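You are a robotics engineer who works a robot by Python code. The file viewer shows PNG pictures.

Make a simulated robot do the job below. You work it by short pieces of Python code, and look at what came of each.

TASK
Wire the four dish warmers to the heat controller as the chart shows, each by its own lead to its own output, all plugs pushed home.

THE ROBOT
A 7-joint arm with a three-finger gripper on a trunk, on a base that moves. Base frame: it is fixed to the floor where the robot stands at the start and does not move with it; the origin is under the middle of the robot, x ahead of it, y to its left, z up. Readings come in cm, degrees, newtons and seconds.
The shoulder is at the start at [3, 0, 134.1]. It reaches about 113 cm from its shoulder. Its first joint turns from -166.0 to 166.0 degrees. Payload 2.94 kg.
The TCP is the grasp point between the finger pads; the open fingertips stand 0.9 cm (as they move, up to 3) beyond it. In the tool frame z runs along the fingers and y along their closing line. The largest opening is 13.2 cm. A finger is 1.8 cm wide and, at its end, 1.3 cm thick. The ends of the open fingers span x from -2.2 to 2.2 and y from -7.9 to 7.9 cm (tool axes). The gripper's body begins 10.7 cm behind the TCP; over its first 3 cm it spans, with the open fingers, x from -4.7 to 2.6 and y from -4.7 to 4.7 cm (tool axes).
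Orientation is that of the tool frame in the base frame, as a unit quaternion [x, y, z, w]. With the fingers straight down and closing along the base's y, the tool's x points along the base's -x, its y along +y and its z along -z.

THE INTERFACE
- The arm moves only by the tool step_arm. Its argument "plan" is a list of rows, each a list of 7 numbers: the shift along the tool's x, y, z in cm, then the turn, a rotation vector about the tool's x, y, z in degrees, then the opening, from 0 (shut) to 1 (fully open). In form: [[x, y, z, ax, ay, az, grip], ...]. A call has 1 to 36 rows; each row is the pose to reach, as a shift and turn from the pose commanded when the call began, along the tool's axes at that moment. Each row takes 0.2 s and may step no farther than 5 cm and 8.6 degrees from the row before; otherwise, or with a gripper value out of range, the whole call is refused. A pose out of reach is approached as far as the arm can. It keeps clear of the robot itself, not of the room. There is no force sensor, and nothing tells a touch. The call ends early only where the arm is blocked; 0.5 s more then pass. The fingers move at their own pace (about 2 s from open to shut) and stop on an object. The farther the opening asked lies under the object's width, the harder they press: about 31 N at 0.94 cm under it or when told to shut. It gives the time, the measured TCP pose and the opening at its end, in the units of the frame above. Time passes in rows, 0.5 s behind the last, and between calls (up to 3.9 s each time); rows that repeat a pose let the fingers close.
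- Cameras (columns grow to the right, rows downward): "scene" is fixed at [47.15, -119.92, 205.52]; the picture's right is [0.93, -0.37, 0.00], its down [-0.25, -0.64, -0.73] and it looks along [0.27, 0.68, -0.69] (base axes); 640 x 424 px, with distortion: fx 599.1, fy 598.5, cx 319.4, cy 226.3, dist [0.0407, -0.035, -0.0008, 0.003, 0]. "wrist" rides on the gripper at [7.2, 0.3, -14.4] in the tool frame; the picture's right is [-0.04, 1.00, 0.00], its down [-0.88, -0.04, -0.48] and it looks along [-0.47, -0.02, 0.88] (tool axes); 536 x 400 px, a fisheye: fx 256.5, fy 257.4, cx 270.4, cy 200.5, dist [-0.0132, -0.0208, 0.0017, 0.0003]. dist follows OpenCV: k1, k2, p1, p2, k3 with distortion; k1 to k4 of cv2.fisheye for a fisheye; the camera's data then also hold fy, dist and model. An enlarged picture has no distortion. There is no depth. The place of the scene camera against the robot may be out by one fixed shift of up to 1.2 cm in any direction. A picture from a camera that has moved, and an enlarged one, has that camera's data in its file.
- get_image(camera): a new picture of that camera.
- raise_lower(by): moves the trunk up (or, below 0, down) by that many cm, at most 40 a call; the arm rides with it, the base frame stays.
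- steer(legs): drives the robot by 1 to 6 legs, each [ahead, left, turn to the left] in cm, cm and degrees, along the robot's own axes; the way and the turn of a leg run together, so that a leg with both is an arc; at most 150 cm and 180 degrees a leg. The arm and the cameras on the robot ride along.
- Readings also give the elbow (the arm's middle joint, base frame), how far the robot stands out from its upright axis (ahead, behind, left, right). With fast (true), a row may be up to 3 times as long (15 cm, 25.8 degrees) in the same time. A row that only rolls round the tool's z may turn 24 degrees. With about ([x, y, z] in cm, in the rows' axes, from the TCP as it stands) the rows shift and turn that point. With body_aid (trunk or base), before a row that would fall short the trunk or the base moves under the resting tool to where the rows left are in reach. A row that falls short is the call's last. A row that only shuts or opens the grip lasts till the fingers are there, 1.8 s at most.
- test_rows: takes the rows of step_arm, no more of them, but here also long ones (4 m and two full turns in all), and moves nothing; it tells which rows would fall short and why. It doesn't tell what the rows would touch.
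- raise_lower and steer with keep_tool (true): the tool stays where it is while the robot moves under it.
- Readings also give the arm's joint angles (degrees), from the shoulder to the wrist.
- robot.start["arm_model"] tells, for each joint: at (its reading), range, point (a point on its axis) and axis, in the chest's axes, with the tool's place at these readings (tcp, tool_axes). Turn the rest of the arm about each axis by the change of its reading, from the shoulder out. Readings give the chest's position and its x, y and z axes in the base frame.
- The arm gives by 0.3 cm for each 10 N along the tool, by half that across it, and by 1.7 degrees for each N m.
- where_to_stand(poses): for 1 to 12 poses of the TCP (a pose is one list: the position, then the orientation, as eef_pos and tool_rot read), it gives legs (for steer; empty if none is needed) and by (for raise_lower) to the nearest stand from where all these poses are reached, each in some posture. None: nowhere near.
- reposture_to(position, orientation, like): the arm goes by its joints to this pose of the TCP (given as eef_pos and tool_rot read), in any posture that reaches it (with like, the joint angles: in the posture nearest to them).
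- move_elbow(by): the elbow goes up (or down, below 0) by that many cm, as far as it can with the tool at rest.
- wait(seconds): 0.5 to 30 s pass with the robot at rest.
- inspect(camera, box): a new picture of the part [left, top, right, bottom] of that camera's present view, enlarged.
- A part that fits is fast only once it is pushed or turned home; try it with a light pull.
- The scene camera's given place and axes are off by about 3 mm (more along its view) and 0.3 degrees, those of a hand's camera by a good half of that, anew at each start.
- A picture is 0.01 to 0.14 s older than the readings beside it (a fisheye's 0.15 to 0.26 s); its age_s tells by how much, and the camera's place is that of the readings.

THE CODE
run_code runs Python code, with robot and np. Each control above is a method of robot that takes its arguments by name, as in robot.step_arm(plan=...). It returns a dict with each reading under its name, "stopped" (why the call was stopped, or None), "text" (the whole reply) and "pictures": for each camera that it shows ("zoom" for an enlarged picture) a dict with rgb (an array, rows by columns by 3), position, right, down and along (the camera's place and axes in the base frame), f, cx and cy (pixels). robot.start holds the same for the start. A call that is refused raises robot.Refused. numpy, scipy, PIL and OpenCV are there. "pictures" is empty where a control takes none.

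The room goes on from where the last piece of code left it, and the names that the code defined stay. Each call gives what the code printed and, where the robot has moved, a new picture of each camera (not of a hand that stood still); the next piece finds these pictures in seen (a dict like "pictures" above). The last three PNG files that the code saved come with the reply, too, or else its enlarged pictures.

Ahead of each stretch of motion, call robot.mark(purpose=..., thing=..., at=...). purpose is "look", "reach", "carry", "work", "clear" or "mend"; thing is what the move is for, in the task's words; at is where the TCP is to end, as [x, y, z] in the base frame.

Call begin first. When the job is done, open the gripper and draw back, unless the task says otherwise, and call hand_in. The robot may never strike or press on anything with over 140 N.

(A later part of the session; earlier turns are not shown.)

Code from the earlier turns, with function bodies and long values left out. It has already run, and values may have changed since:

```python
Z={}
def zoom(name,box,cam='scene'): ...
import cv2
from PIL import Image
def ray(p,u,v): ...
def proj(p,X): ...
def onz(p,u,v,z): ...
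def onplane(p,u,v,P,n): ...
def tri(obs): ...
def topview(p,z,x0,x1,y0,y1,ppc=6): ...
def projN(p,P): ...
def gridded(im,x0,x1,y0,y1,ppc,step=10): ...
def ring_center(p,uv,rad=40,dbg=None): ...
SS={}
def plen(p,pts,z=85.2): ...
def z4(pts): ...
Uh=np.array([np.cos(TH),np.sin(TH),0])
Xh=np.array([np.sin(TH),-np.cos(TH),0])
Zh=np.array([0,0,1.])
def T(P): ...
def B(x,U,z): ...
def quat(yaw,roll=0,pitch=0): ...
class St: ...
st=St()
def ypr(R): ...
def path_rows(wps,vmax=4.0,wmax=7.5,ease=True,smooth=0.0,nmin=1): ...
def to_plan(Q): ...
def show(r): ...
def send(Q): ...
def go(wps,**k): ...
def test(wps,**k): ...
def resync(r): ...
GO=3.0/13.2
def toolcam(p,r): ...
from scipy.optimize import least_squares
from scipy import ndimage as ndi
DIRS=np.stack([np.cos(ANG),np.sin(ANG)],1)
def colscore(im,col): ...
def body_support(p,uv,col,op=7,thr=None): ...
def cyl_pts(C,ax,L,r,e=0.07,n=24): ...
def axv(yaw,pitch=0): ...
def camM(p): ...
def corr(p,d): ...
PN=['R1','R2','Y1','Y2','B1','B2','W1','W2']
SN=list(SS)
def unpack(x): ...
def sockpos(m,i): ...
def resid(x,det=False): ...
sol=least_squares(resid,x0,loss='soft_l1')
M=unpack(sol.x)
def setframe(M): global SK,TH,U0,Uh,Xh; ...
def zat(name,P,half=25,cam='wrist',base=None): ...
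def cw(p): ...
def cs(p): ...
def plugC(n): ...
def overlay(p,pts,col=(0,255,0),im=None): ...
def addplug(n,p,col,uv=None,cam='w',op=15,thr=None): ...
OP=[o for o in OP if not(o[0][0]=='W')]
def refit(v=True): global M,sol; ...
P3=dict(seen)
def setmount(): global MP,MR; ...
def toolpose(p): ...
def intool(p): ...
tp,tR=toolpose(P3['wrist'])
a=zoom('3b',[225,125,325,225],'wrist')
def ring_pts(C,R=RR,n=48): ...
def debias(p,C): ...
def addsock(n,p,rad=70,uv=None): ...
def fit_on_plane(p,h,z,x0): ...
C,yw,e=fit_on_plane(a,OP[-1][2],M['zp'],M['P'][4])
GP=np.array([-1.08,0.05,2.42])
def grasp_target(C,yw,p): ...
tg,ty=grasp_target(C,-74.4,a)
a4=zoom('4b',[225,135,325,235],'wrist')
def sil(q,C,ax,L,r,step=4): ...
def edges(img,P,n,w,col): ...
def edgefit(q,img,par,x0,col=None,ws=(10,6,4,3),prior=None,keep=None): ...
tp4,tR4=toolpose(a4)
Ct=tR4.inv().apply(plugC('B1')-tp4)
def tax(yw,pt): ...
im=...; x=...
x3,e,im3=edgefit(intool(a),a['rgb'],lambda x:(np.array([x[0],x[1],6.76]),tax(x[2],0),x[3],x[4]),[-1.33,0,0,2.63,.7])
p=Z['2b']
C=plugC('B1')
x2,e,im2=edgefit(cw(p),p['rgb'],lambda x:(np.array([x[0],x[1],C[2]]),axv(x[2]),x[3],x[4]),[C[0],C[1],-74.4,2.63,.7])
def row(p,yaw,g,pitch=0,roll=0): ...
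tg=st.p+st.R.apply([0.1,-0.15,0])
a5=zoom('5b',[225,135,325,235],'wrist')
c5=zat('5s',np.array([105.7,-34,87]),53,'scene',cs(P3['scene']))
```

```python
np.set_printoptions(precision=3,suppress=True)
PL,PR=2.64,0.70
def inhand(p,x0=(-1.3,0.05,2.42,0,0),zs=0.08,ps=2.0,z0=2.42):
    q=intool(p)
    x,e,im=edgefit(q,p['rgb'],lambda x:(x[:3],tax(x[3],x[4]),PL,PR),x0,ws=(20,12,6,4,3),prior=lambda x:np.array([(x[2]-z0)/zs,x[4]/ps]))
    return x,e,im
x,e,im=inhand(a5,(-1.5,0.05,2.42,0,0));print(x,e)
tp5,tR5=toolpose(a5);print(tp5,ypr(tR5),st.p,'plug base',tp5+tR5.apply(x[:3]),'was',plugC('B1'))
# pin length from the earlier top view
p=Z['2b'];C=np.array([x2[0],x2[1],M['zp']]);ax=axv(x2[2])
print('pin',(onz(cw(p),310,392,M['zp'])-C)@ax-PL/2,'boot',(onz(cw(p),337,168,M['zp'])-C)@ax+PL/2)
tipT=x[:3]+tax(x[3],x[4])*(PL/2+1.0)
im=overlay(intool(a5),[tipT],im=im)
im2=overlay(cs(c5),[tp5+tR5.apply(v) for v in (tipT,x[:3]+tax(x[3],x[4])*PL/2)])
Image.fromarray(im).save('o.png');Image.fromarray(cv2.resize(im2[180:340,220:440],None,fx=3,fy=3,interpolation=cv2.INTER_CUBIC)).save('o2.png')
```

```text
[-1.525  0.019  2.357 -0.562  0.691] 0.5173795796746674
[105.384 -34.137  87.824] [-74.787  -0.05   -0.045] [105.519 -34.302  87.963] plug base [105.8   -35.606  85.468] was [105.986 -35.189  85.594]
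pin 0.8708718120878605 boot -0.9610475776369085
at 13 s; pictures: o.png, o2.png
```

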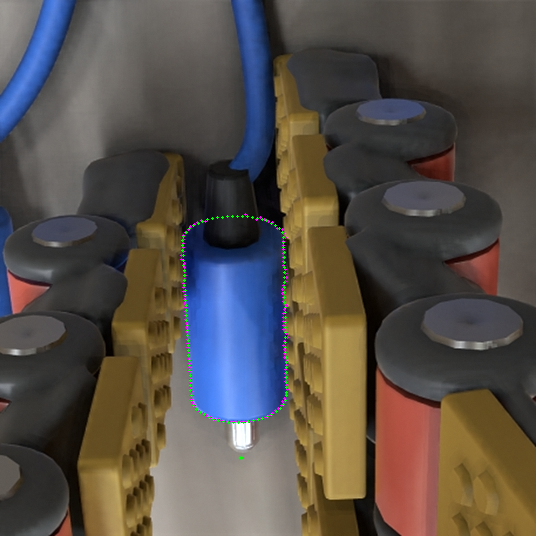

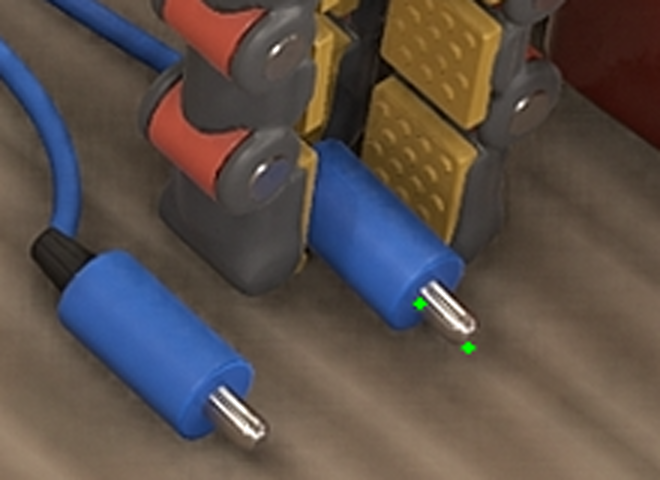

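```python
np.set_printoptions(precision=2,suppress=True)
PIN=0.9;H=x.copy()
def tip_tool(H): return H[:3]+tax(H[3],H[4])*(PL/2+PIN)
def pre_pose(n,H,gap):
    yaw=M['th']+0.0;R=quat(yaw);return SK[n]-Uh*gap-R.apply(tip_tool(H)),yaw
tg,ty=pre_pose('55',H,1.2);print(T(tg))
robot.mark(purpose='carry',thing='blue lead plug to output 55 C',at=[float(v) for v in tg])
r=go([(B(69.5,-5.6,91.5),(-66,0,0),0),(B(61,-7.5,93),(-15,0,0),0),(tg-Uh*1.2+Zh*0.3,(ty-2,0,0),0),(tg,(ty,0,0),0)],vmax=3.5)
a6=zoom('6',[220,150,320,250],'wrist');c6=zat('6s',SK['55'],53,'scene',cs(P3['scene']))
```

```text
[55.49 -4.94 91.41]
t 16.5 pos [99.38, -19.95, 91.3] T [55.35 -4.88 91.3 ] ypr [21.79  0.07  0.25] w 1.35 stopped None 
  joints [-16.8, 51.6, 26.0, 64.2, 0.6, 37.7, 15.2] err [ 0.01  0.16 -0.11]
at 17 s; pictures: scene, wrist, 063_zoom.png, 064_zoom.png
```

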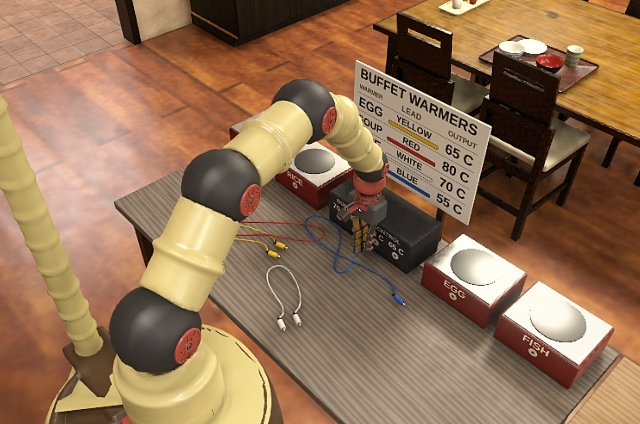

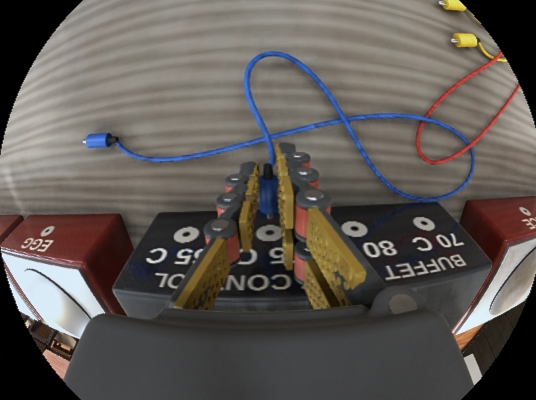

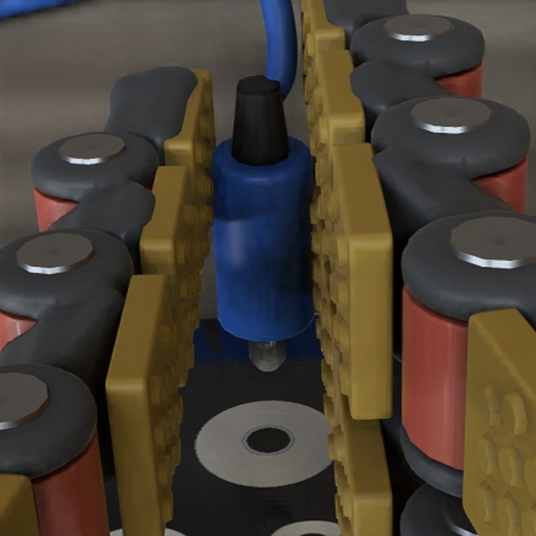

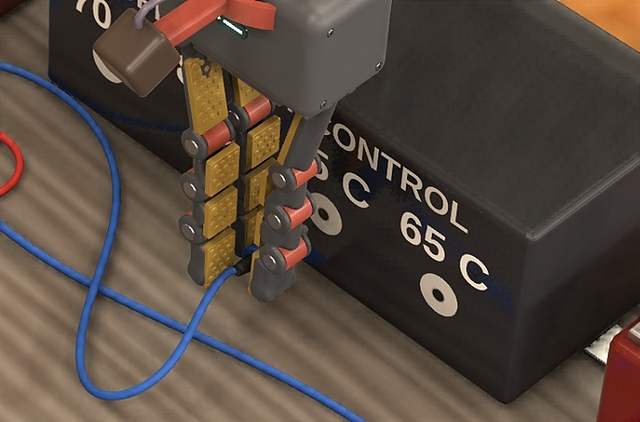

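```python
def ring_edges(p,q,C,search=14):
    """sub-pixel points of a ring's outer edge; q: camera model that predicts it"""
    img=p['rgb'].astype(float);g=ndi.gaussian_filter(img[...,2],0.8);P=projN(q,ring_pts(C,n=120))
    tg=np.roll(P,-1,0)-np.roll(P,1,0);n=np.stack([tg[:,1],-tg[:,0]],1);n/=np.linalg.norm(n,axis=1)[:,None];n*=np.sign(((P-P.mean(0))*n).sum(1))[:,None]
    sm=lambda X:ndi.map_coordinates(g,[X[...,1],X[...,0]],order=1,mode='nearest')
    best=max(((np.sum(np.sqrt(np.clip(sm(P+[dx,dy]-2.5*n)-sm(P+[dx,dy]+2.5*n),0,None))),dx,dy) for dx in range(-search,search+1,2) for dy in range(-search,search+1,2)))
    P=P+best[1:];ts=np.arange(-5,5.01,0.25);X=P[:,None]+n[:,None]*ts[None,:,None];V=sm(X);G=-np.gradient(V,axis=1);i=G.argmax(1)
    W=np.clip(G-0.5*G.max(1)[:,None],0,None)*(abs(ts[None]-ts[i][:,None])<2.5);t=(W*ts).sum(1)/(W.sum(1)+1e-9);E=P+n*t[:,None]
    rgb=lambda X:np.stack([ndi.map_coordinates(img[...,k],[X[:,1],X[:,0]],order=1,mode='nearest') for k in range(3)],1)
    ins,out=rgb(E-4*n),rgb(E+4*n);mx=G.max(1)
    ok=(mx>0.45*np.percentile(mx,75))&(ins[:,2]>0.7*ins[:,0])&(ins[:,2]<1.3*ins[:,0])&~((out[:,1]>1.5*out[:,2]+8)&(out[:,1]>0.6*out[:,0]))&(E>2).all(1)&(E<np.array(img.shape[1::-1])-3).all(1)
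    return E[ok]
def rays(q,E):
    c=np.stack([(E[:,0]-q['cx'])/q['f'],(E[:,1]-q['cy'])/q['f'],np.ones(len(E))],1);return c@camM(q).T
def ring_res(q,E,C,R,U=None):
    U=Uh if U is None else U;d=rays(q,E);t=((C-q['position'])@U)/(d@U);X=q['position']+d*t[:,None];v=X-C;r=np.linalg.norm(v,axis=1)
    # weight: metres on the face -> pixels
    uv=projN(q,C+v*(R/r)[:,None]);uv2=projN(q,C+v*(R/r)[:,None]+0.01*np.cross(U,v/r[:,None]));tg=uv2-uv;tg/=np.linalg.norm(tg,axis=1)[:,None]
    e=E-uv;return np.sign(r-R)*abs(e[:,0]*tg[:,1]-e[:,1]*tg[:,0])
P6=dict(seen);RE={}
def view_rings(vid,names,full,half=45):
    out=[]
    for n in names:
        p=zat(f'{vid}_{n}',SK[n],half,'wrist',cw(full));E=ring_edges(p,cw(p),SK[n],24);out.append((n,p,E))
    RE[vid]=out;return out
def sheet(items,name='o.png',s=220):
    t=[]
    for n,p,E in items:
        im=p['rgb'].copy()
        for e in E: cv2.circle(im,(int(round(e[0])),int(round(e[1]))),1,(0,255,0),-1)
        c=(E.max(0)+E.min(0))/2 if len(E) else np.array([268,268]);im=np.pad(im,((s,s),(s,s),(0,0)));c=c.astype(int)+s;t.append(im[c[1]-s//2:c[1]+s//2,c[0]-s//2:c[0]+s//2])
    while len(t)%6: t.append(t[0]*0)
    Image.fromarray(np.vstack([np.hstack(t[i:i+6]) for i in range(0,len(t),6)])).save(name)
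full6=robot.get_image(camera='wrist')['pictures']['wrist']
view_rings('v6',['55','65','80','70','EGG','RICE'],full6)
RE['v1']=[(n,Z['g1c'],ring_edges(Z['g1c'],cw(Z['g1c']),SK[n],6)) for n in('70','80','55','65')]+[('RICE',Z['g1rice'],ring_edges(Z['g1rice'],cw(Z['g1rice']),SK['RICE'],6))]
RE['v2']=[(n,Z[k],ring_edges(Z[k],cw(Z[k]),SK[n],8)) for n,k in(('EGG','2e'),('65','265'))]
RE['v3']=[('65',Z['365'],ring_edges(Z['365'],cw(Z['365']),SK['65'],14))]
RE['s']=[(n,SS[n][0],ring_edges(SS[n][0],cs(SS[n][0]),SK[n],4)) for n in SN]
sheet(sum(RE.values(),[]))
```

```text
at 17 s; pictures: o.png
```

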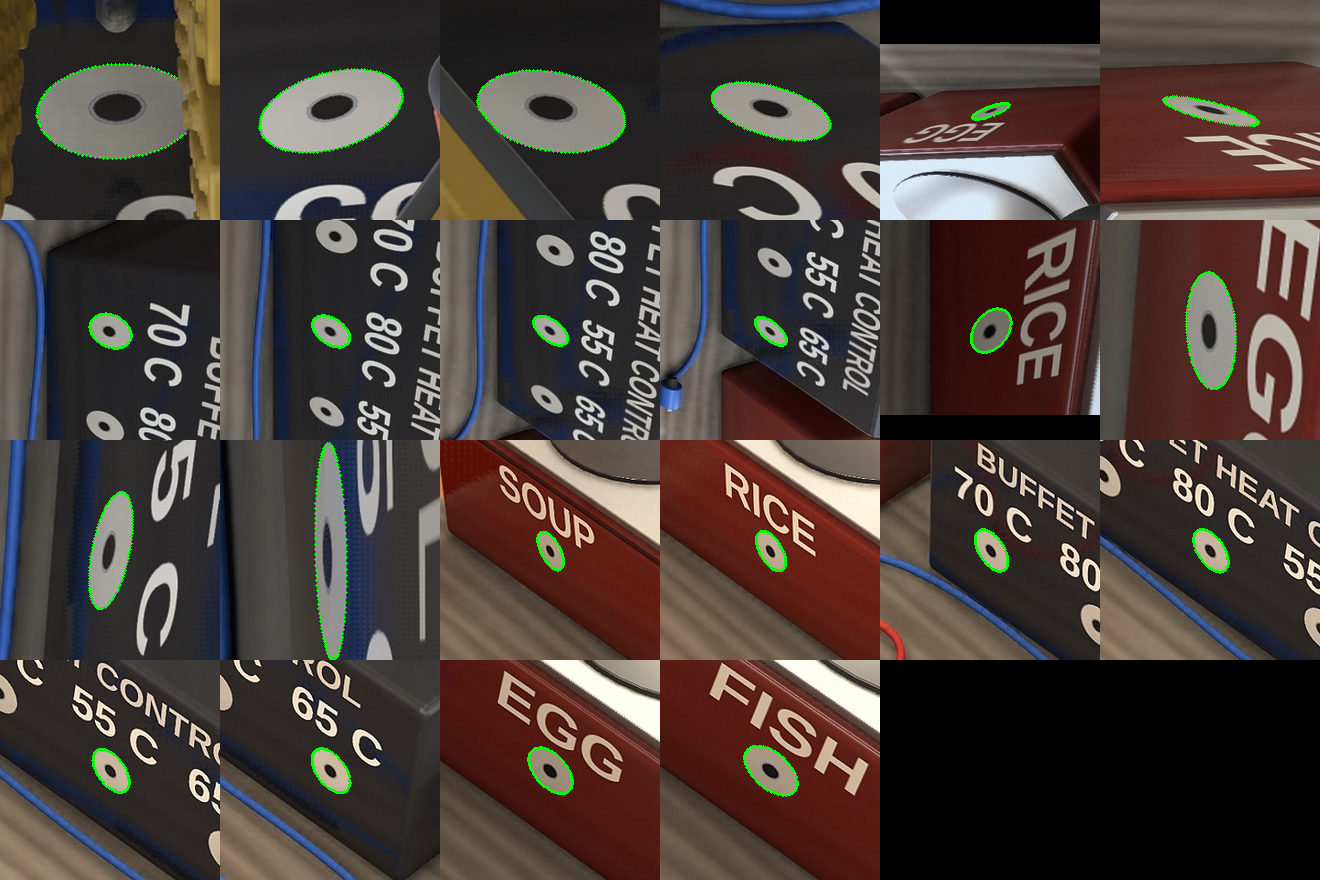

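```python
def plug_edges(p,q,C,yaw):
    x,e,im=edgefit(q,p['rgb'],lambda x:(np.array([x[0],x[1],C[2]]),axv(x[2]),x[3],x[4]),[C[0],C[1],yaw,2.63,.7],ws=(8,5,3,3),prior=lambda x:np.array([(x[3]-2.63)/.1,(x[4]-.7)/.03]))
    P,n=sil(q,np.array([x[0],x[1],C[2]]),axv(x[2]),x[3],x[4],step=6);E,g=edges(p['rgb'],P,n,3,None);ok=(abs(((E-P)*n).sum(1))<1.3)&(g>1)
    return E[ok],n[ok],x
PE={}
for vid,lst in {'s':[('R1','red'),('R2','red'),('Y1','yel'),('Y2','yel'),('B1','blue'),('B2','blue'),('W1','white'),('W2','white')],'v0':[('W1','w0'),('W2','w0')],'v1':[('R1','g1r'),('R2','g1r'),('Y1','g1y'),('Y2','g1y')],'v2':[('B1','2b'),('B2','2b'),('W1','2w'),('W2','2w')],'v3':[('B1','3b')],'v4':[('B1','4b')]}.items():
    PE[vid]=[]
    for n,k in lst:
        q=cs(Z[k]) if vid=='s' else cw(Z[k]);yw=M['P'][PN.index(n),2] if n[0]!='W' else -89.5
        E,nn,x=plug_edges(Z[k],q,plugC(n),yw);PE[vid].append((n,Z[k],E,nn));print(vid,n,x,len(E))
VIEWS=['v0','v1','v2','v3','v4','v6']
def unpack2(x):
    m=unpack(x);m['R']=x[50];m['br']=x[51];m['bp']=x[52];m['V']={v:x[53+6*i:59+6*i] for i,v in enumerate(VIEWS)};return m
def vcam(m,vid,p): return corr(p,m['ds']) if vid=='s' else corr(p,m['dw']+m['V'][vid])
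def resid2(x,det=False):
    m=unpack2(x);out=[m['ds'][:3]/0.8,m['ds'][3:]/0.3,m['dw'][:3]/0.15,m['dw'][3:]/0.15,[m['br']/.3,m['bp']/.3]];D=[]
    for v in VIEWS: out+= [m['V'][v][:3]/0.08,m['V'][v][3:]/0.08]
    t=np.radians(m['th']);U=np.array([np.cos(t),np.sin(t),0])
    for vid,l in RE.items():
        if vid!='s' and vid not in VIEWS: continue
        for n,p,E in l:
            e=ring_res(vcam(m,vid,p),E[::2],sockpos(m,SN.index(n)),m['R'],U)-m['br'];out.append(e/1.2);D.append((vid,n,round(e.mean(),2),round(e.std(),2)))
    for vid,l in PE.items():
        for n,p,E,nn in l:
            k=m['P'][PN.index(n)];uv=projN(vcam(m,vid,p),cyl_pts(np.array([k[0],k[1],m['zp']]),axv(k[2]),m['L'],m['r'],e=.06,n=48));e=(E*nn).sum(1)-(uv@nn.T).max(0)-m['bp'];out.append(e/1.5);D.append((vid,n,round(e.mean(),2),round(e.std(),2)))
    return D if det else np.concatenate(out)
x0=np.r_[sol.x,1.11,0,0,np.zeros(6*len(VIEWS))];x0[26+6*3+2]=x0[26+7*3+2]=-89.5
import time;t0=time.time()
sol2=least_squares(resid2,x0,loss='soft_l1',max_nfev=25);M=unpack2(sol2.x);setframe(M);np.set_printoptions(precision=3,suppress=True)
print(M,time.time()-t0);print([tuple(map(str,d)) for d in resid2(sol2.x,True)]);sd=np.sqrt(np.diag(np.linalg.inv(sol2.jac.T@sol2.jac)));print(sd[:18],sd[50:53])
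```

```text
s R1 [ 60.26  15.45 154.84   2.4    0.66] 32
s R2 [ 58.51  11.84 154.29   2.41   0.65] 33
s Y1 [ 80.47  -6.86 -51.24   2.63   0.68] 30
s Y2 [ 77.43  -9.31 -51.26   2.64   0.68] 30
s B1 [106.03 -35.19 -74.8    2.66   0.66] 31
s B2 [102.28 -36.24 -74.39   2.67   0.66] 30
s W1 [ 71.84 -32.85 -88.31   2.64   0.69] 32
s W2 [ 75.9  -32.75 -88.39   2.64   0.69] 33
v0 W1 [ 71.96 -32.68 -88.76   2.57   0.63] 23
v0 W2 [ 76.01 -32.59 -87.82   2.6    0.62] 22
v1 R1 [ 60.31  15.36 154.31   2.56   0.69] 52
v1 R2 [ 58.56  11.73 153.97   2.56   0.7 ] 50
v1 Y1 [ 80.45  -6.87 -51.27   2.66   0.69] 52
v1 Y2 [ 77.41  -9.32 -51.08   2.64   0.69] 51
v2 B1 [106.01 -35.18 -74.65   2.59   0.69] 65
v2 B2 [102.26 -36.22 -74.5    2.58   0.69] 64
v2 W1 [ 71.88 -32.83 -89.02   2.57   0.69] 39
v2 W2 [ 75.94 -32.73 -88.79   2.58   0.69] 37
v3 B1 [105.98 -35.14 -75.29   2.64   0.7 ] 69
v4 B1 [105.99 -35.23 -74.62   2.64   0.7 ] 85
{'ds': array([-0.255,  0.489,  1.024, -0.194,  0.032, -0.338]), 'dw': array([ 0.249,  0.072,  0.007, -0.005, -0.034, -0.096]), 'zp': np.float64(85.63824309172206), 'L': np.float64(2.639918393809891), 'r': np.float64(0.7129684841211401), 'th': np.float64(21.691972504215805), 'U0': np.float64(89.94339424995825), 'zs': np.float64(89.11141860962975), 'sx': array([ -0.183,  22.282,  41.299,  48.304,  55.314,  62.317,  81.333,
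       103.865]), 'P': array([[ 60.449,  15.476, 154.552],
       [ 58.703,  11.848, 154.506],
       [ 80.559,  -6.751, -51.264],
       [ 77.523,  -9.195, -50.821],
       [106.039, -35.04 , -74.834],
       [102.299, -36.076, -74.295],
       [ 71.909, -32.681, -89.43 ],
       [ 75.972, -32.574, -89.553]]), 'R': np.float64(1.10814562401829), 'br': np.float64(0.00697696516942853), 'bp': np.float64(-1.2424687609432588), 'V': {'v0': array([-0.015,  0.024, -0.015, -0.031, -0.006,  0.018]), 'v1': array([ 0.037, -0.007, -0.045,  0.029, -0.002, -0.013]), 'v2': array([-0.024,  0.045, -0.029,  0.112,  0.027, -0.027]), 'v3': array([-0.002,  0.016,  0.081,  0.   , -0.019, -0.017]), 'v4': array([-0.006, -0.041,  0.028,  0.012, -0.004,  0.005]), 'v6': array([ 0.059, -0.015, -0.001, -0.268, -0.005,  0.009])}} 30.594497203826904
[('v6', '55', '0.11', '0.17'), ('v6', '65', '0.14', '0.15'), ('v6', '80', '-0.0', '0.57'), ('v6', '70', '-0.04', '0.22'), ('v6', 'EGG', '-0.03', '0.3'), ('v6', 'RICE', '-0.09', '0.19'), ('v1', '70', '0.08', '0.14'), ('v1', '80', '0.14', '0.11'), ('v1', '55', '0.1', '0.09'), ('v1', '65', '0.08', '0.09'), ('v1', 'RICE', '-0.01', '0.16'), ('v2', 'EGG', '-0.14', '0.23'), ('v2', '65', '0.16', '0.12'), ('v3', '65', '-0.03', '0.14'), ('s', 'SOUP', '-0.14', '0.12'), ('s', 'RICE', '-0.14', '0.26'), ('s', '70', '-0.07', '0.16'), ('s', '80', '0.03', '0.08'), ('s', '55', '0.02', '0.18'), ('s', '65', '0.01', '0.1'), ('s', 'EGG', '-0.12', '0.15'), ('s', 'FISH', '-0.09', '0.15'), ('s', 'R1', '-1.27', '1.17'), ('s', 'R2', '-1.44', '1.24'), ('s', 'Y1', '0.51', '0.34'), ('s', 'Y2', '0.3', '0.33'), ('s', 'B1', '0.02', '0.65'), ('s', 'B2', '0.09', '0.57'), ('s', 'W1', '0.27', '0.52'), ('s', 'W2', '0.43', '0.63'), ('v0', 'W1', '-0.26', '0.42'), ('v0', 'W2', '-0.47', '0.67'), ('v1',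 'R1', '-0.33', '0.36'), ('v1', 'R2', '-0.03', '0.42'), ('v1', 'Y1', '0.28', '0.35'), ('v1', 'Y2', '0.26', '0.35'), ('v2', 'B1', '-0.16', '0.33'), ('v2', 'B2', '-0.13', '0.35'), ('v2', 'W1', '0.32', '0.33'), ('v2', 'W2', '0.3', '0.35'), ('v3', 'B1', '0.04', '0.44'), ('v4', 'B1', '0.01', '0.45')]
[0.264 0.186 0.272 0.051 0.096 0.055 0.065 0.094 0.137 0.071 0.054 0.077
 0.166 0.011 0.005 0.078 0.107 0.165] [0.003 0.048 0.197]
at 17 s; pictures: none, as the robot has not moved
```

```python
PL,PR=2.61,0.696
def fit_view(items,rs=0.15):
    def f(d): return np.concatenate([ring_res(corr(p,M['dw']+d),E,SK[n],M['R'])/1.0 for n,p,E in items]+[d[:3]/0.3,d[3:]/rs])
    s=least_squares(f,np.zeros(6),loss='soft_l1',f_scale=0.5);return s.x,np.median(abs(s.fun))
def rel(n,items,H):
    d,e=fit_view(items);q=corr(items[0][1],M['dw']+d);qt=intool(items[0][1])
    Rm=camM(qt)@camM(q).T     # base -> tool
    S=qt['position']+Rm@(SK[n]-q['position']);Ut=Rm@Uh;Xt=Rm@Xh;Zt=Rm@Zh
    tip=tip_tool(H);ax=tax(H[3],H[4]);v=tip-S
    out=np.array([v@Xt,v@Ut,v@Zt]);ang=np.degrees([np.arcsin(ax@Xt),np.arcsin(ax@Zt)])
    print(n,'tip - socket (right, in, up)',out,'axis off (right, up)',ang,'view corr',d,'res',round(e,2));return out,ang,S,Ut
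z_rest=2.40
H6,e,im=inhand(a6,H,z0=2.40);print(H6,e)
H6b,e,_=inhand(a6,H,zs=3,ps=0.01);print('free depth',H6b,e)
print('at the table',inhand(a5,H,zs=3,ps=0.01)[0],inhand(a5,H,zs=3,ps=5)[0],inhand(a6,H,zs=3,ps=5)[0])
q=corr(a4,M['dw']+M['V']['v4']);qt=intool(a4);print('v4 plug in tool',qt['position']+camM(qt)@camM(q).T@(plugC('B1')-q['position']))
o,ang,S,Ut=rel('55',RE['v6'],H6);rel('55',RE['v6'][:1],H6)
im=overlay(intool(a6),[tip_tool(H6),S,S-Ut*0.5],im=im);Image.fromarray(cv2.resize(im[40:500,130:400],None,fx=2,fy=2,interpolation=cv2.INTER_CUBIC)).save('o.png')
```

```text
[-1.375  0.12   2.237 -0.421  0.854] 0.4997964625979989
free depth [-1.367  0.12   2.223 -0.416  0.601] 0.5003374100610642
at the table [-1.34   0.125  2.186 -0.692  0.   ] [-1.352  0.124  2.208 -0.613  0.543] [-1.371  0.12   2.231 -0.419  0.73 ]
v4 plug in tool [-0.865 -0.021  2.337]
55 tip - socket (right, in, up) [-0.07  -1.302  0.079] axis off (right, up) [0.327 1.175] view corr [ 0.058 -0.08   0.006 -0.448 -0.003  0.013] res 0.16
55 tip - socket (right, in, up) [-0.067 -1.265  0.033] axis off (right, up) [0.313 0.941] view corr [ 0.053  0.012  0.057 -0.214  0.006  0.002] res 0.12
at 17 s; pictures: o.png
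```

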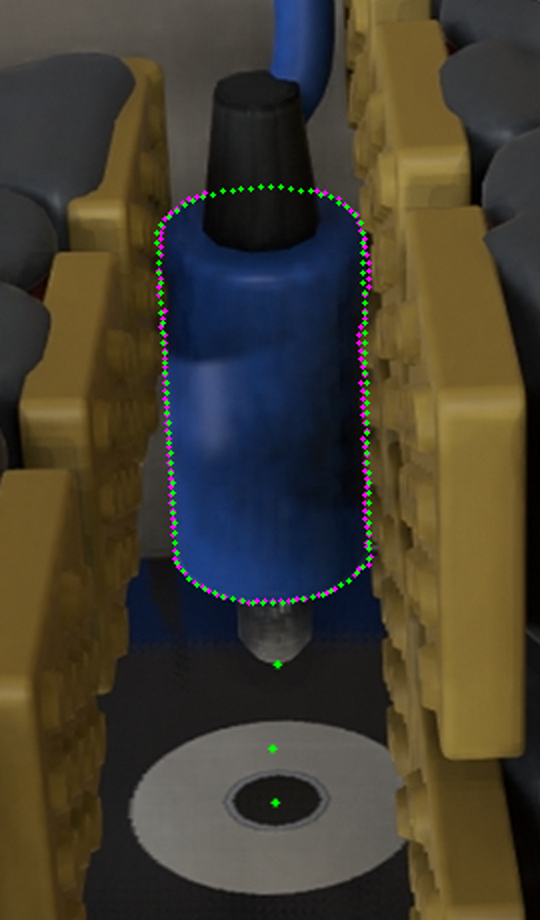

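```python
np.set_printoptions(precision=2,suppress=True)
H=H6.copy();H[2]=2.27;H[0]=-1.40
robot.mark(purpose='work',thing='push blue plug into output 55 C',at=[float(v) for v in st.p+Uh*2.2])
r=go([(st.p+Uh*1.15+Xh*0.07-Zh*0.02,(st.yaw,0,0),0)],vmax=0.7)
def look(n,others=(),H0=None,tag='l',save=True):
    global LA,LH
    full=robot.get_image(camera='wrist')['pictures']['wrist']
    a=zoom(tag,[220,150,320,250],'wrist');LA=a
    items=[(n,a,ring_edges(a,cw(a),SK[n],24))]+(view_rings(tag,others,full) if others else [])
    Hh,e,im=inhand(a,H if H0 is None else H0,z0=(H if H0 is None else H0)[2],zs=0.03);LH=Hh;print('in hand',Hh,round(e,2))
    o,ang,S,Ut=rel(n,items,Hh)
    for e in items[0][2]: cv2.circle(im,(int(round(e[0])),int(round(e[1]))),1,(0,255,255),-1)
    im=overlay(intool(a),[tip_tool(Hh),S],im=im)
    Image.fromarray(cv2.resize(np.hstack([a['rgb'][40:520,150:390],im[40:520,150:390]]),None,fx=1.6,fy=1.6,interpolation=cv2.INTER_CUBIC)).save('o.png');return o,ang
o,ang=look('55',['65','70'])
```

```text
t 17.6 pos [100.39, -19.69, 91.29] T [55.4  -3.94 91.29] ypr [21.68  0.05  0.36] w 1.35 stopped None 
  joints [-16.5, 53.1, 25.1, 62.4, 0.5, 38.9, 15.0] err [-0.08  0.06 -0.1 ]
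in hand [-1.39  0.13  2.28 -1.55  2.26] 0.68
55 tip - socket (right, in, up) [ 0.1  -0.12  0.01] axis off (right, up) [1.49 2.56] view corr [-0.01  0.12  0.11 -0.25  0.02 -0.06] res 0.14
at 18 s; pictures: scene, wrist, o.png
```

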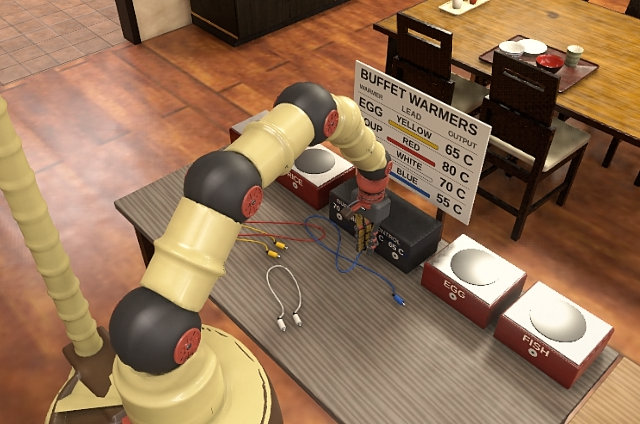

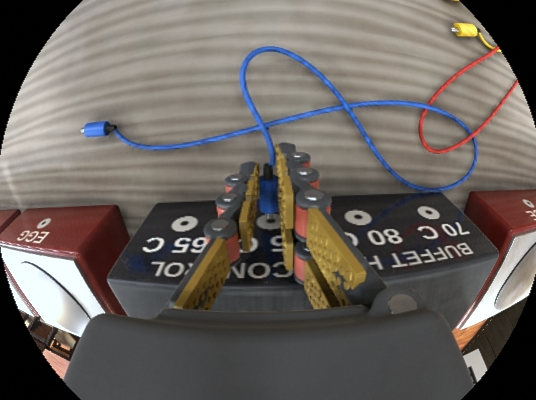

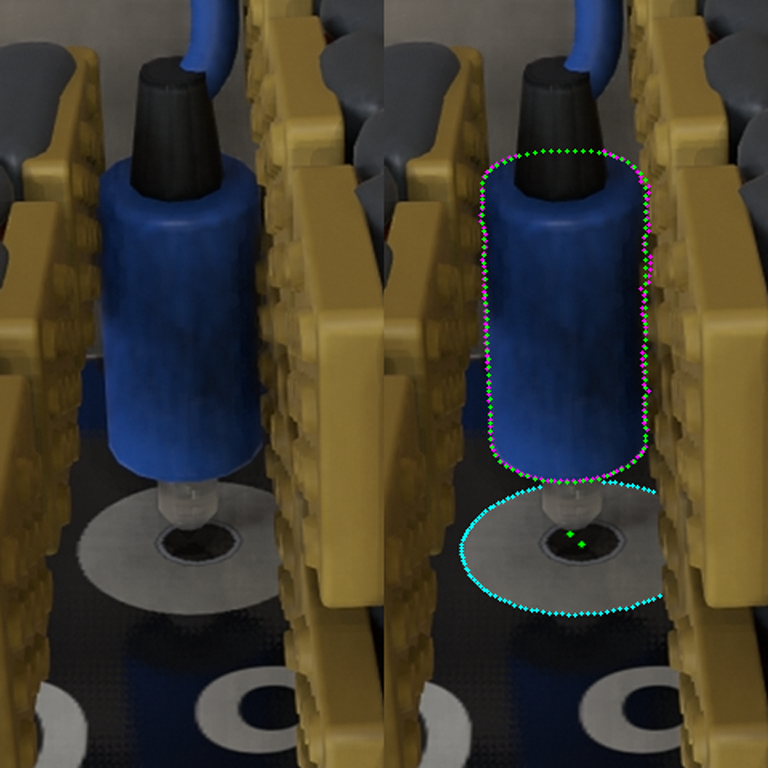

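```python
p0=st.p-Xh*0.06
r=send(np.array([row(p0+Uh*d,st.yaw,0) for d in(0.2,0.5,0.8,1.1,1.35)]))
o,ang=look('55',['65','70'])
```

```text
t 19.1 pos [101.41, -19.27, 91.37] T [55.39 -2.84 91.37] ypr [21.68  0.29  0.29] w 1.35 stopped None 
  joints [-16.4, 55.2, 23.8, 60.0, 0.5, 41.0, 14.9] err [-0.29 -0.08 -0.02]
in hand [-1.38  0.12  2.24 -1.34  2.2 ] 0.41
55 tip - socket (right, in, up) [0.01 0.83 0.04] axis off (right, up) [1.3  2.22] view corr [-0.07  0.08  0.15 -0.28  0.1  -0.12] res 0.13
at 19 s; pictures: scene, wrist, o.png
```

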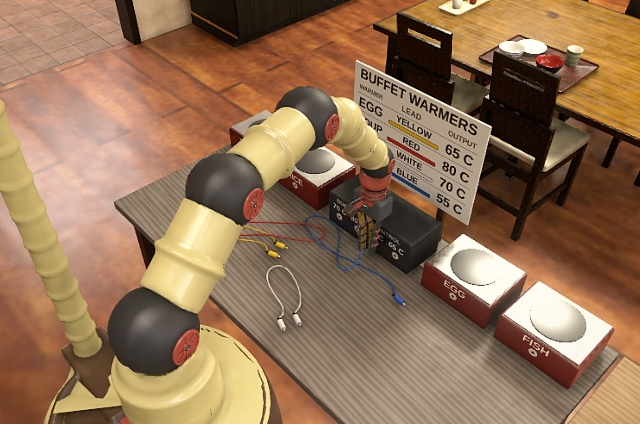

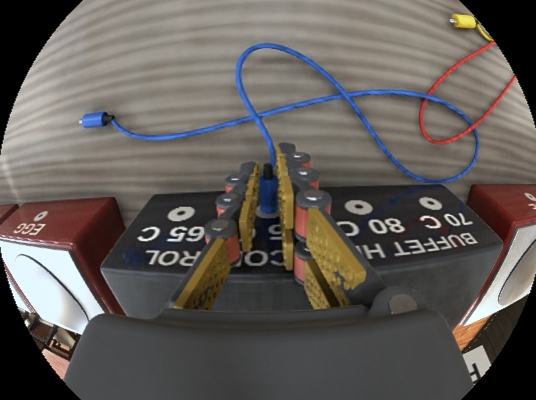

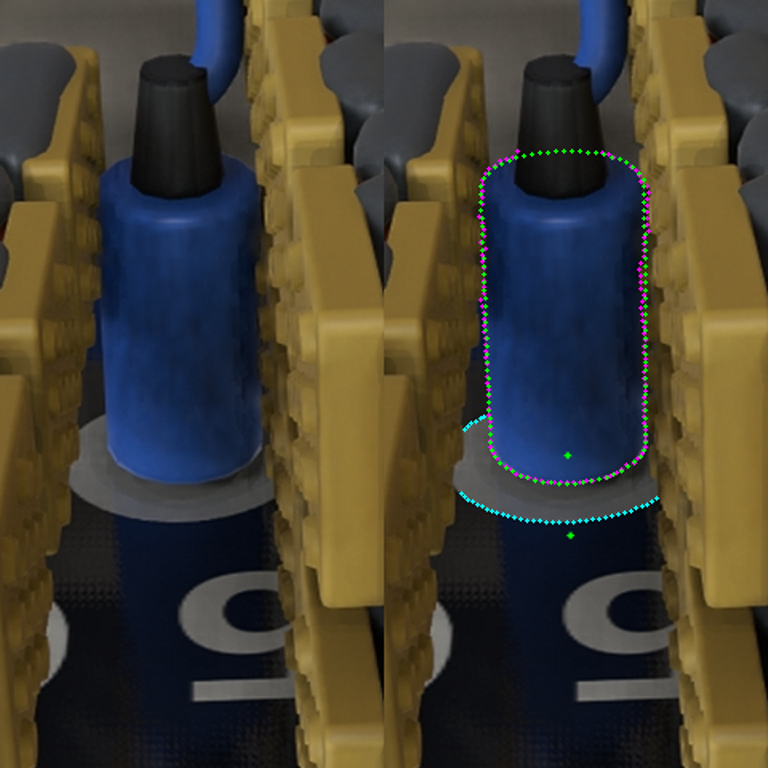

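```python
r=send(np.array([row(p0+Uh*d,st.yaw,0) for d in(1.5,1.62)]))
o,ang=look('55',['65','70'])
```

```text
t 19.7 pos [101.46, -19.25, 91.34] T [55.39 -2.78 91.34] ypr [21.68  0.43  0.2 ] w 1.35 stopped None 
  joints [-16.3, 55.5, 23.6, 59.6, 0.6, 41.3, 14.7] err [-0.49 -0.16 -0.05]
in hand [-1.37  0.12  2.22 -1.38  1.74] 0.5
55 tip - socket (right, in, up) [0.01 0.96 0.03] axis off (right, up) [1.28 1.74] view corr [-0.1   0.09  0.14 -0.28  0.07 -0.04] res 0.13
at 20 s; pictures: scene, wrist, o.png
```

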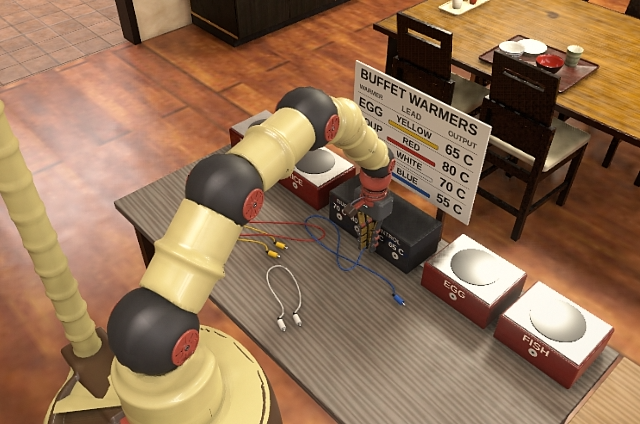

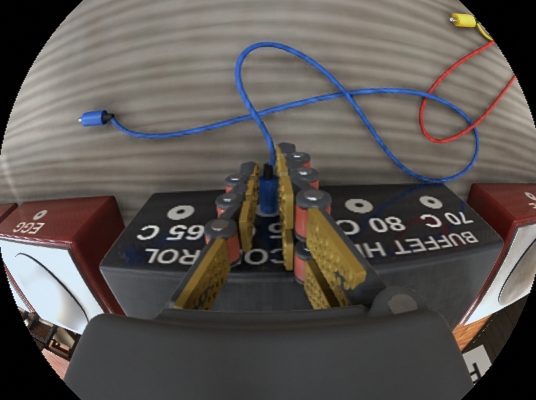

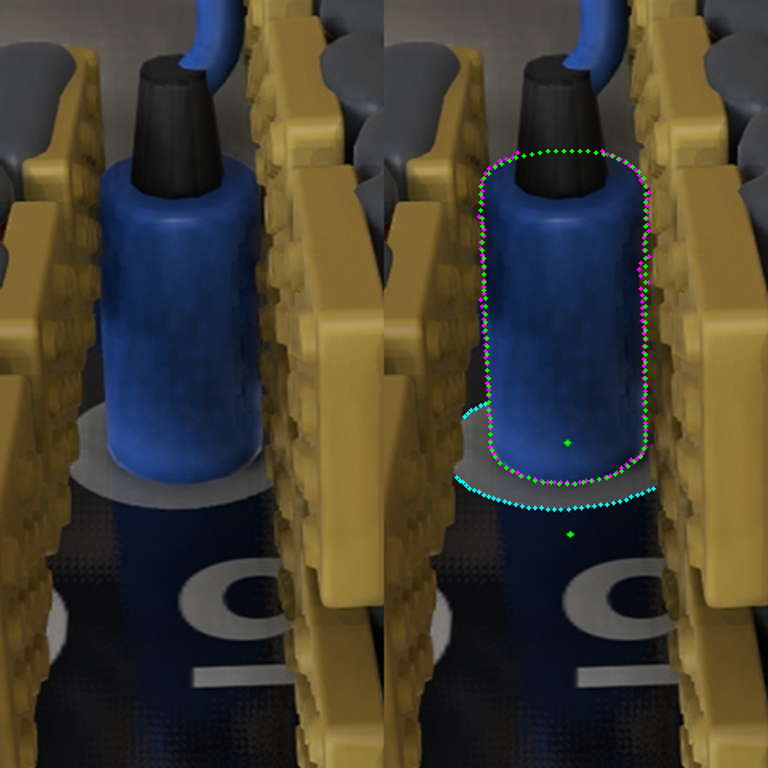

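```python
r=send(np.array([row(p0+Uh*d,st.yaw,0) for d in(1.2,0.88)]))
o,ang=look('55',['65','70'])
```

```text
t 20.5 pos [101.25, -19.21, 91.27] T [55.27 -2.96 91.27] ypr [21.79 -0.18  0.32] w 1.35 stopped None 
  joints [-16.5, 54.3, 24.3, 60.9, 0.4, 39.8, 15.1] err [-0.01  0.16 -0.12]
in hand [-1.35  0.12  2.17 -1.5   1.96] 0.5
55 tip - socket (right, in, up) [0.02 0.95 0.05] axis off (right, up) [1.46 2.4 ] view corr [-0.05  0.18  0.19 -0.1   0.12 -0.  ] res 0.13
at 21 s; pictures: scene, wrist, o.png
```

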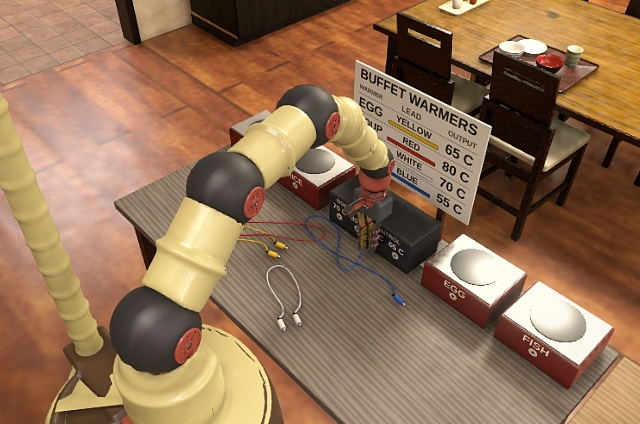

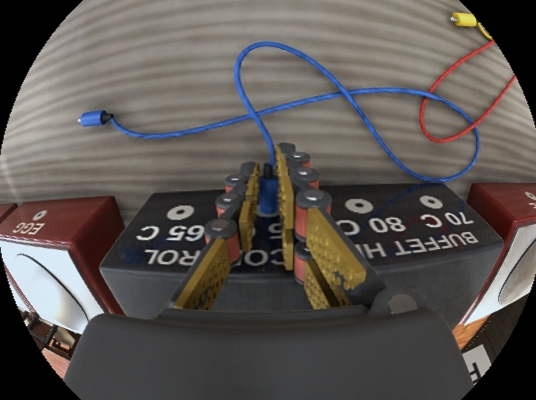

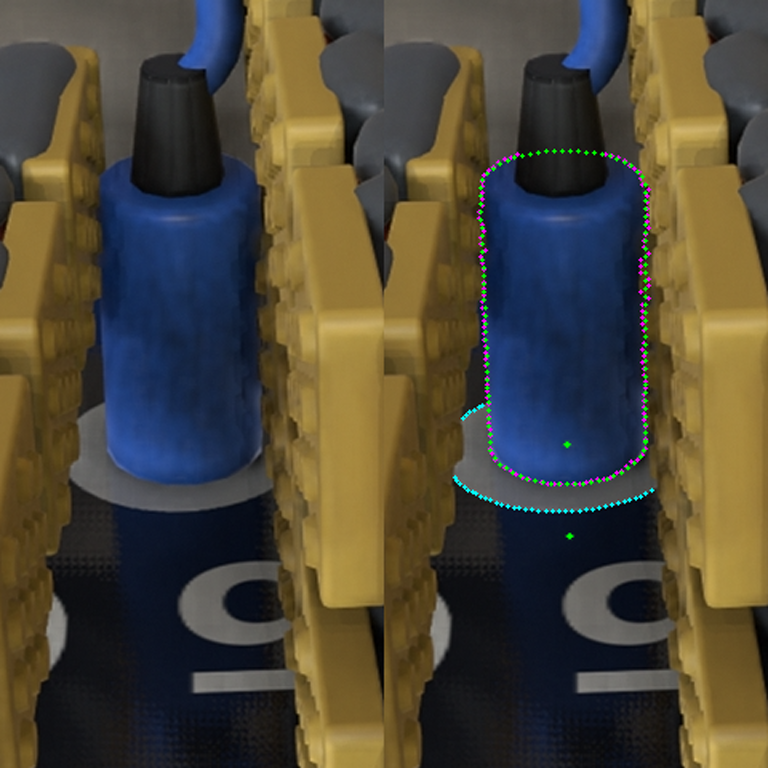

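```python
q=intool(Z['3b']);print([onz(q,*uv,2.8) for uv in((341,105),(342,286),(343,392),(119,209),(130,320))])
def locate(n,p,C,yaw,cam='w',ws=(20,12,6,4,3),name='o.png'):
    q=cw(p) if cam=='w' else cs(p)
    x,e,im=edgefit(q,p['rgb'],lambda x:(np.array([x[0],x[1],M['zp']]),axv(x[2]),PL,PR),[C[0],C[1],yaw],ws=ws)
    Image.fromarray(im).save(name);C=np.array([x[0],x[1],M['zp']]);print(n,C,T(C),'yaw',round(x[2],1),'res',round(e,2));return C,x[2]
full=robot.get_image(camera='wrist')['pictures']['wrist']
C,yw=locate('B2',zat('b2',plugC('B2'),30,'wrist',cw(full)),plugC('B2'),-74.3)
GP=np.array([-1.10,0.13,2.32])
def pregrasp(C,yw,h=4.0): return C-quat(yw).apply(GP)+Zh*h
robot.mark(purpose='clear',thing='blue plug in output 55 C',at=[float(v) for v in st.p+Zh*4-Uh*1])
pa=p0+Uh*1.0
r=send(np.array([row(pa,st.yaw,0.05),row(pa,st.yaw,GO)]))
tg=pregrasp(C,yw)
robot.mark(purpose='reach',thing='other blue plug',at=[float(v) for v in tg-Zh*4])
r=go([(pa+Zh*3.2-Uh*0.5,(20,0,0),GO),(B(61,-7,96.0),(-20,0,0),GO),(tg,(yw,0,0),GO)],vmax=3.5)
a=zoom('pg',[220,125,320,225],'wrist');C,yw=locate('B2',a,C,yw);tp,tR=toolpose(a);print(tR.inv().apply(C-tp),ypr(tR))
zat('s55',SK['55'],53,'scene',cs(P3['scene']));Image.fromarray(Z['s55']['rgb']).save('o2.png')
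```

```text
[array([2.27, 1.68, 2.8 ]), array([-0.33,  1.68,  2.8 ]), array([-2.04,  1.69,  2.8 ]), array([ 0.95, -1.39,  2.8 ]), array([-0.74, -1.38,  2.8 ])]
B2 [102.05 -36.17  85.64] [71.32 -8.49 85.64] yaw -74.3 res 0.5
t 21.5 pos [101.28, -19.27, 91.25] T [55.34 -2.96 91.25] ypr [21.68  0.16 -0.2 ] w 3.04 stopped None 
  joints [-16.6, 54.7, 24.1, 60.5, -0.1, 40.5, 15.6] err [-0.09  0.05 -0.14]
t 25.1 pos [101.69, -35.01, 91.91] T [70.12 -8.39 91.91] ypr [-74.15   0.     0.  ] w 3.04 stopped None 
  joints [-5.1, 43.4, 31.3, 73.7, -0.2, 31.2, 99.9] err [ 0.06  0.13 -0.05]
B2 [102.47 -36.15  85.64] [71.46 -8.1  85.64] yaw -74.2 res 0.52
[-1.57  0.32  6.28] [-74.09  -0.2    0.07]
at 25 s; pictures: scene, wrist, o.png, o2.png
```

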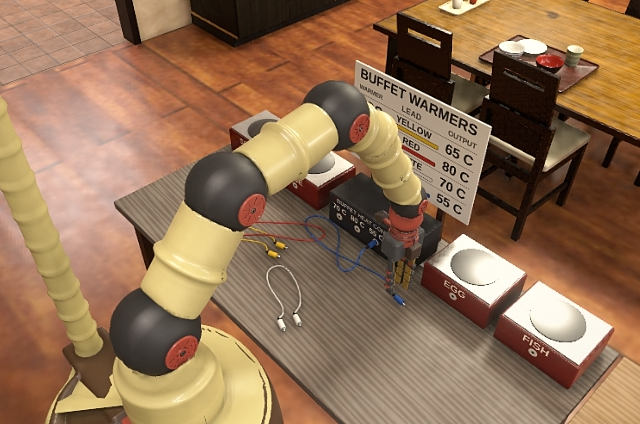

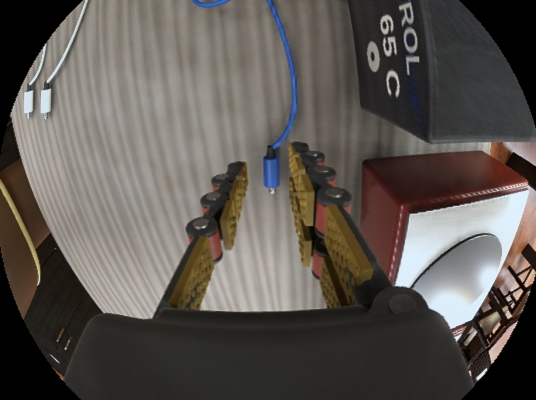

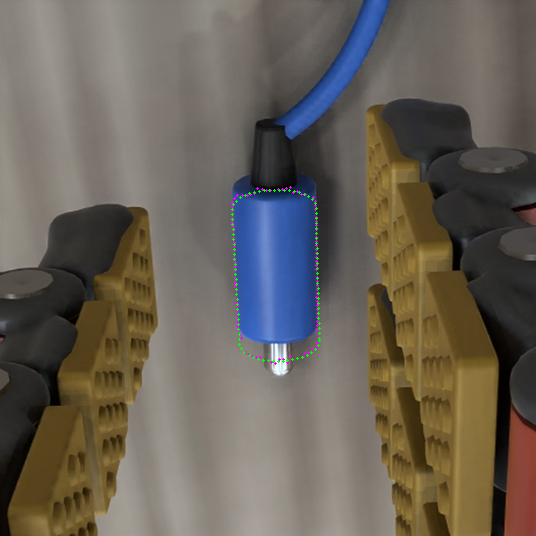

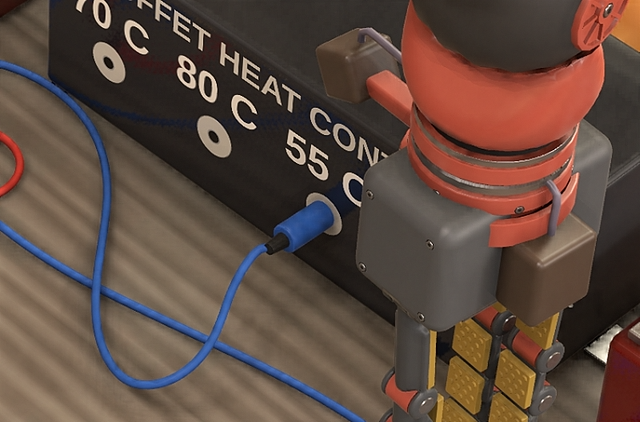

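```python
def locate(n,p,C,yaw,col,cam='w',uv=None,op=17,name='o.png',thr=None):
    q=cw(p) if cam=='w' else cs(p)
    uv=proj(q,C) if uv is None else uv
    h,mm=body_support(p,uv,col,op=op,thr=thr);C0=onz(q,*ndi.center_of_mass(mm)[::-1],M['zp'])
    f=lambda x:(projN(q,cyl_pts(np.array([x[0],x[1],M['zp']]),axv(x[2]),PL,PR))@DIRS.T).max(0)-h
    x0=least_squares(f,[C0[0],C0[1],yaw],loss='soft_l1',f_scale=2).x
    x,e,im=edgefit(q,p['rgb'],lambda x:(np.array([x[0],x[1],M['zp']]),axv(x[2]),PL,PR),x0,ws=(6,4,3))
    Image.fromarray(im).save(name);C=np.array([x[0],x[1],M['zp']]);print(n,C,T(C),'yaw',round(x[2],1),'res',round(e,2),'mask fit',x0)
    if cam=='w':
        tp,tR=toolpose(p);xx,e,_=edgefit(q,p['rgb'],lambda y:(y[:3],axv(y[3]),PL,PR),np.r_[C,x[2]],ws=(4,3));print('  in tool',tR.inv().apply(C-tp),'free depth',tR.inv().apply(xx[:3]-tp),'tool',tp,ypr(tR))
    return C,x[2]
C,yw=locate('B2',a,C,yw,'b')
```

```text
B2 [102.38 -35.83  85.64] [71.14 -8.06 85.64] yaw -75.2 res 0.39 mask fit [102.38 -35.85 -75.25]
  in tool [-1.24  0.32  6.28] free depth [-1.25  0.32  6.29] tool [101.72 -34.71  91.91] [-74.09  -0.2    0.07]
at 25 s; pictures: o.png
```

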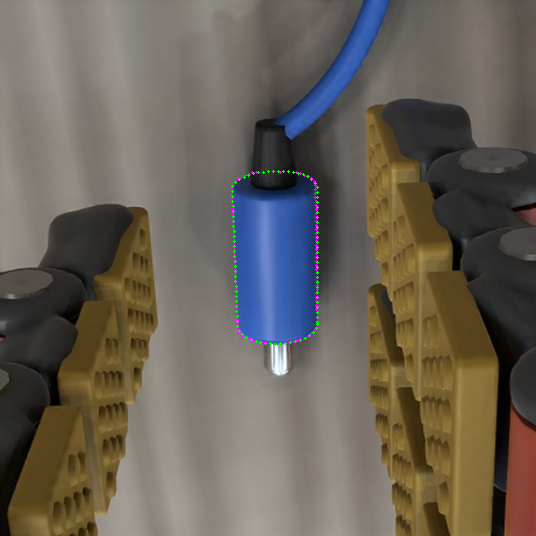

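```python
GP=np.array([-1.0,0.15,2.32])
def grab(C,yw,a,g=None):
    g=st.g if g is None else g
    tg,ty=grasp_target(C,yw,a)
    Q=path_rows([(tg,(ty,0,0),g)],vmax=2.0)
    return send(np.vstack([Q,row(tg,ty,0)]))
def held(col,H0=(-1.3,0.13,2.27,0,0),thr=None,op=17):
    a=zoom('h',[220,140,320,240],'wrist');q=intool(a)
    h,mm=body_support(a,proj(q,np.array(H0[:3])),col,op=op,thr=thr)
    f=lambda x:(projN(q,cyl_pts(np.array([x[0],x[1],H0[2]]),tax(x[2],0),PL,PR))@DIRS.T).max(0)-h
    x0=least_squares(f,[H0[0],H0[1],0],loss='soft_l1',f_scale=2).x
    x,e,im=edgefit(q,a['rgb'],lambda x:(x[:3],tax(x[3],x[4]),PL,PR),[x0[0],x0[1],H0[2],x0[2],0],ws=(7,5,3),prior=lambda x:np.array([(x[2]-H0[2])/0.05,x[4]/1.0]))
    print('held',x,round(e,2),'mask',x0);Image.fromarray(np.hstack([a['rgb'][:,130:400],im[:,130:400]])).save('o.png');return x
r=grab(C,yw,a);H=held('b')
```

```text
t 27.2 pos [101.89, -35.42, 87.81] T [70.57 -8.36 87.81] ypr [-75.46  -0.16  -0.02] w 1.37 stopped None 
  joints [-4.6, 47.8, 31.7, 71.0, 0.0, 29.3, 100.7] err [ 0.   -0.08 -0.19]
held [-1.06  0.13  2.17 -0.69  0.46] 0.6 mask [-1.12  0.12 -0.72]
at 27 s; pictures: scene, wrist, o.png
```

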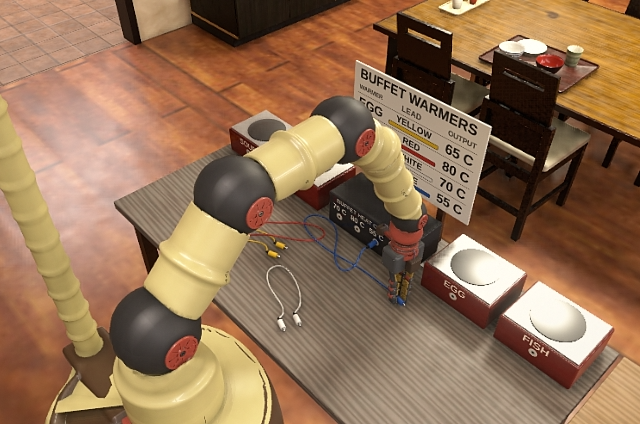

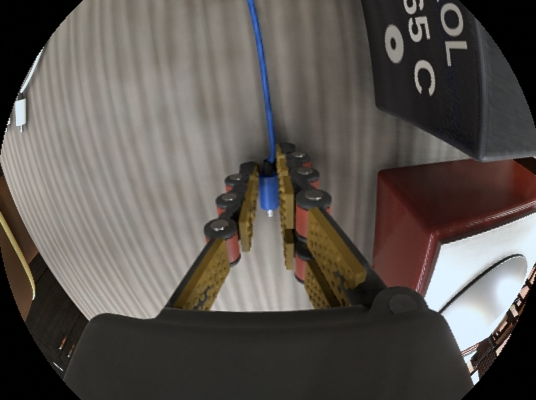

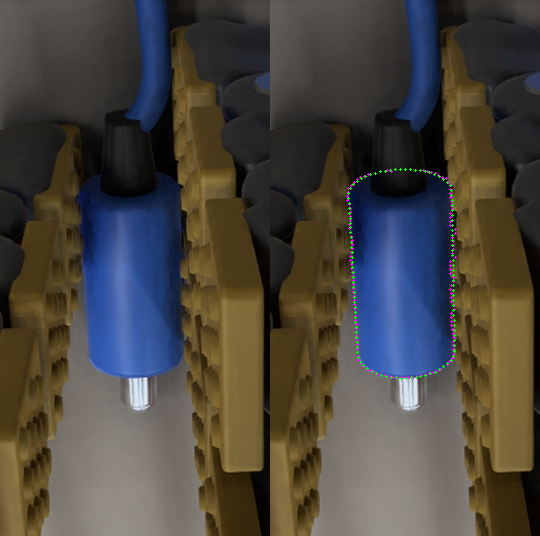

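```python
PIN=0.9
tg,ty=pre_pose('FISH',H,0.9);print(T(tg))
robot.mark(purpose='carry',thing='blue lead plug to FISH warmer',at=[float(v) for v in tg])
w=[(B(72.5,-9.2,91.5),(-68,0,0),0),(B(90,-10,93),(-25,0,0),0),(B(102.5,-7,92),(15,0,0),0),(tg,(ty,0,0),0)]
r=go(w,vmax=3.2)
o,ang=look('FISH',['EGG'])
```

```text
[103.97  -4.16  91.27]
t 31.5 pos [118.15, -64.56, 90.94] T [103.66  -4.02  90.94] ypr [21.43 -0.25  0.07] w 1.37 stopped None 
  joints [22.2, 58.1, 22.5, 55.7, 0.1, 43.1, -23.2] err [ 0.02  0.34 -0.33]
in hand [-1.08  0.13  2.18 -0.6   1.91] 0.5
FISH tip - socket (right, in, up) [-0.07 -0.58 -0.16] axis off (right, up) [0.85 2.24] view corr [-0.12  0.12 -0.02 -0.07  0.03  0.01] res 0.1
at 32 s; pictures: scene, wrist, o.png
```

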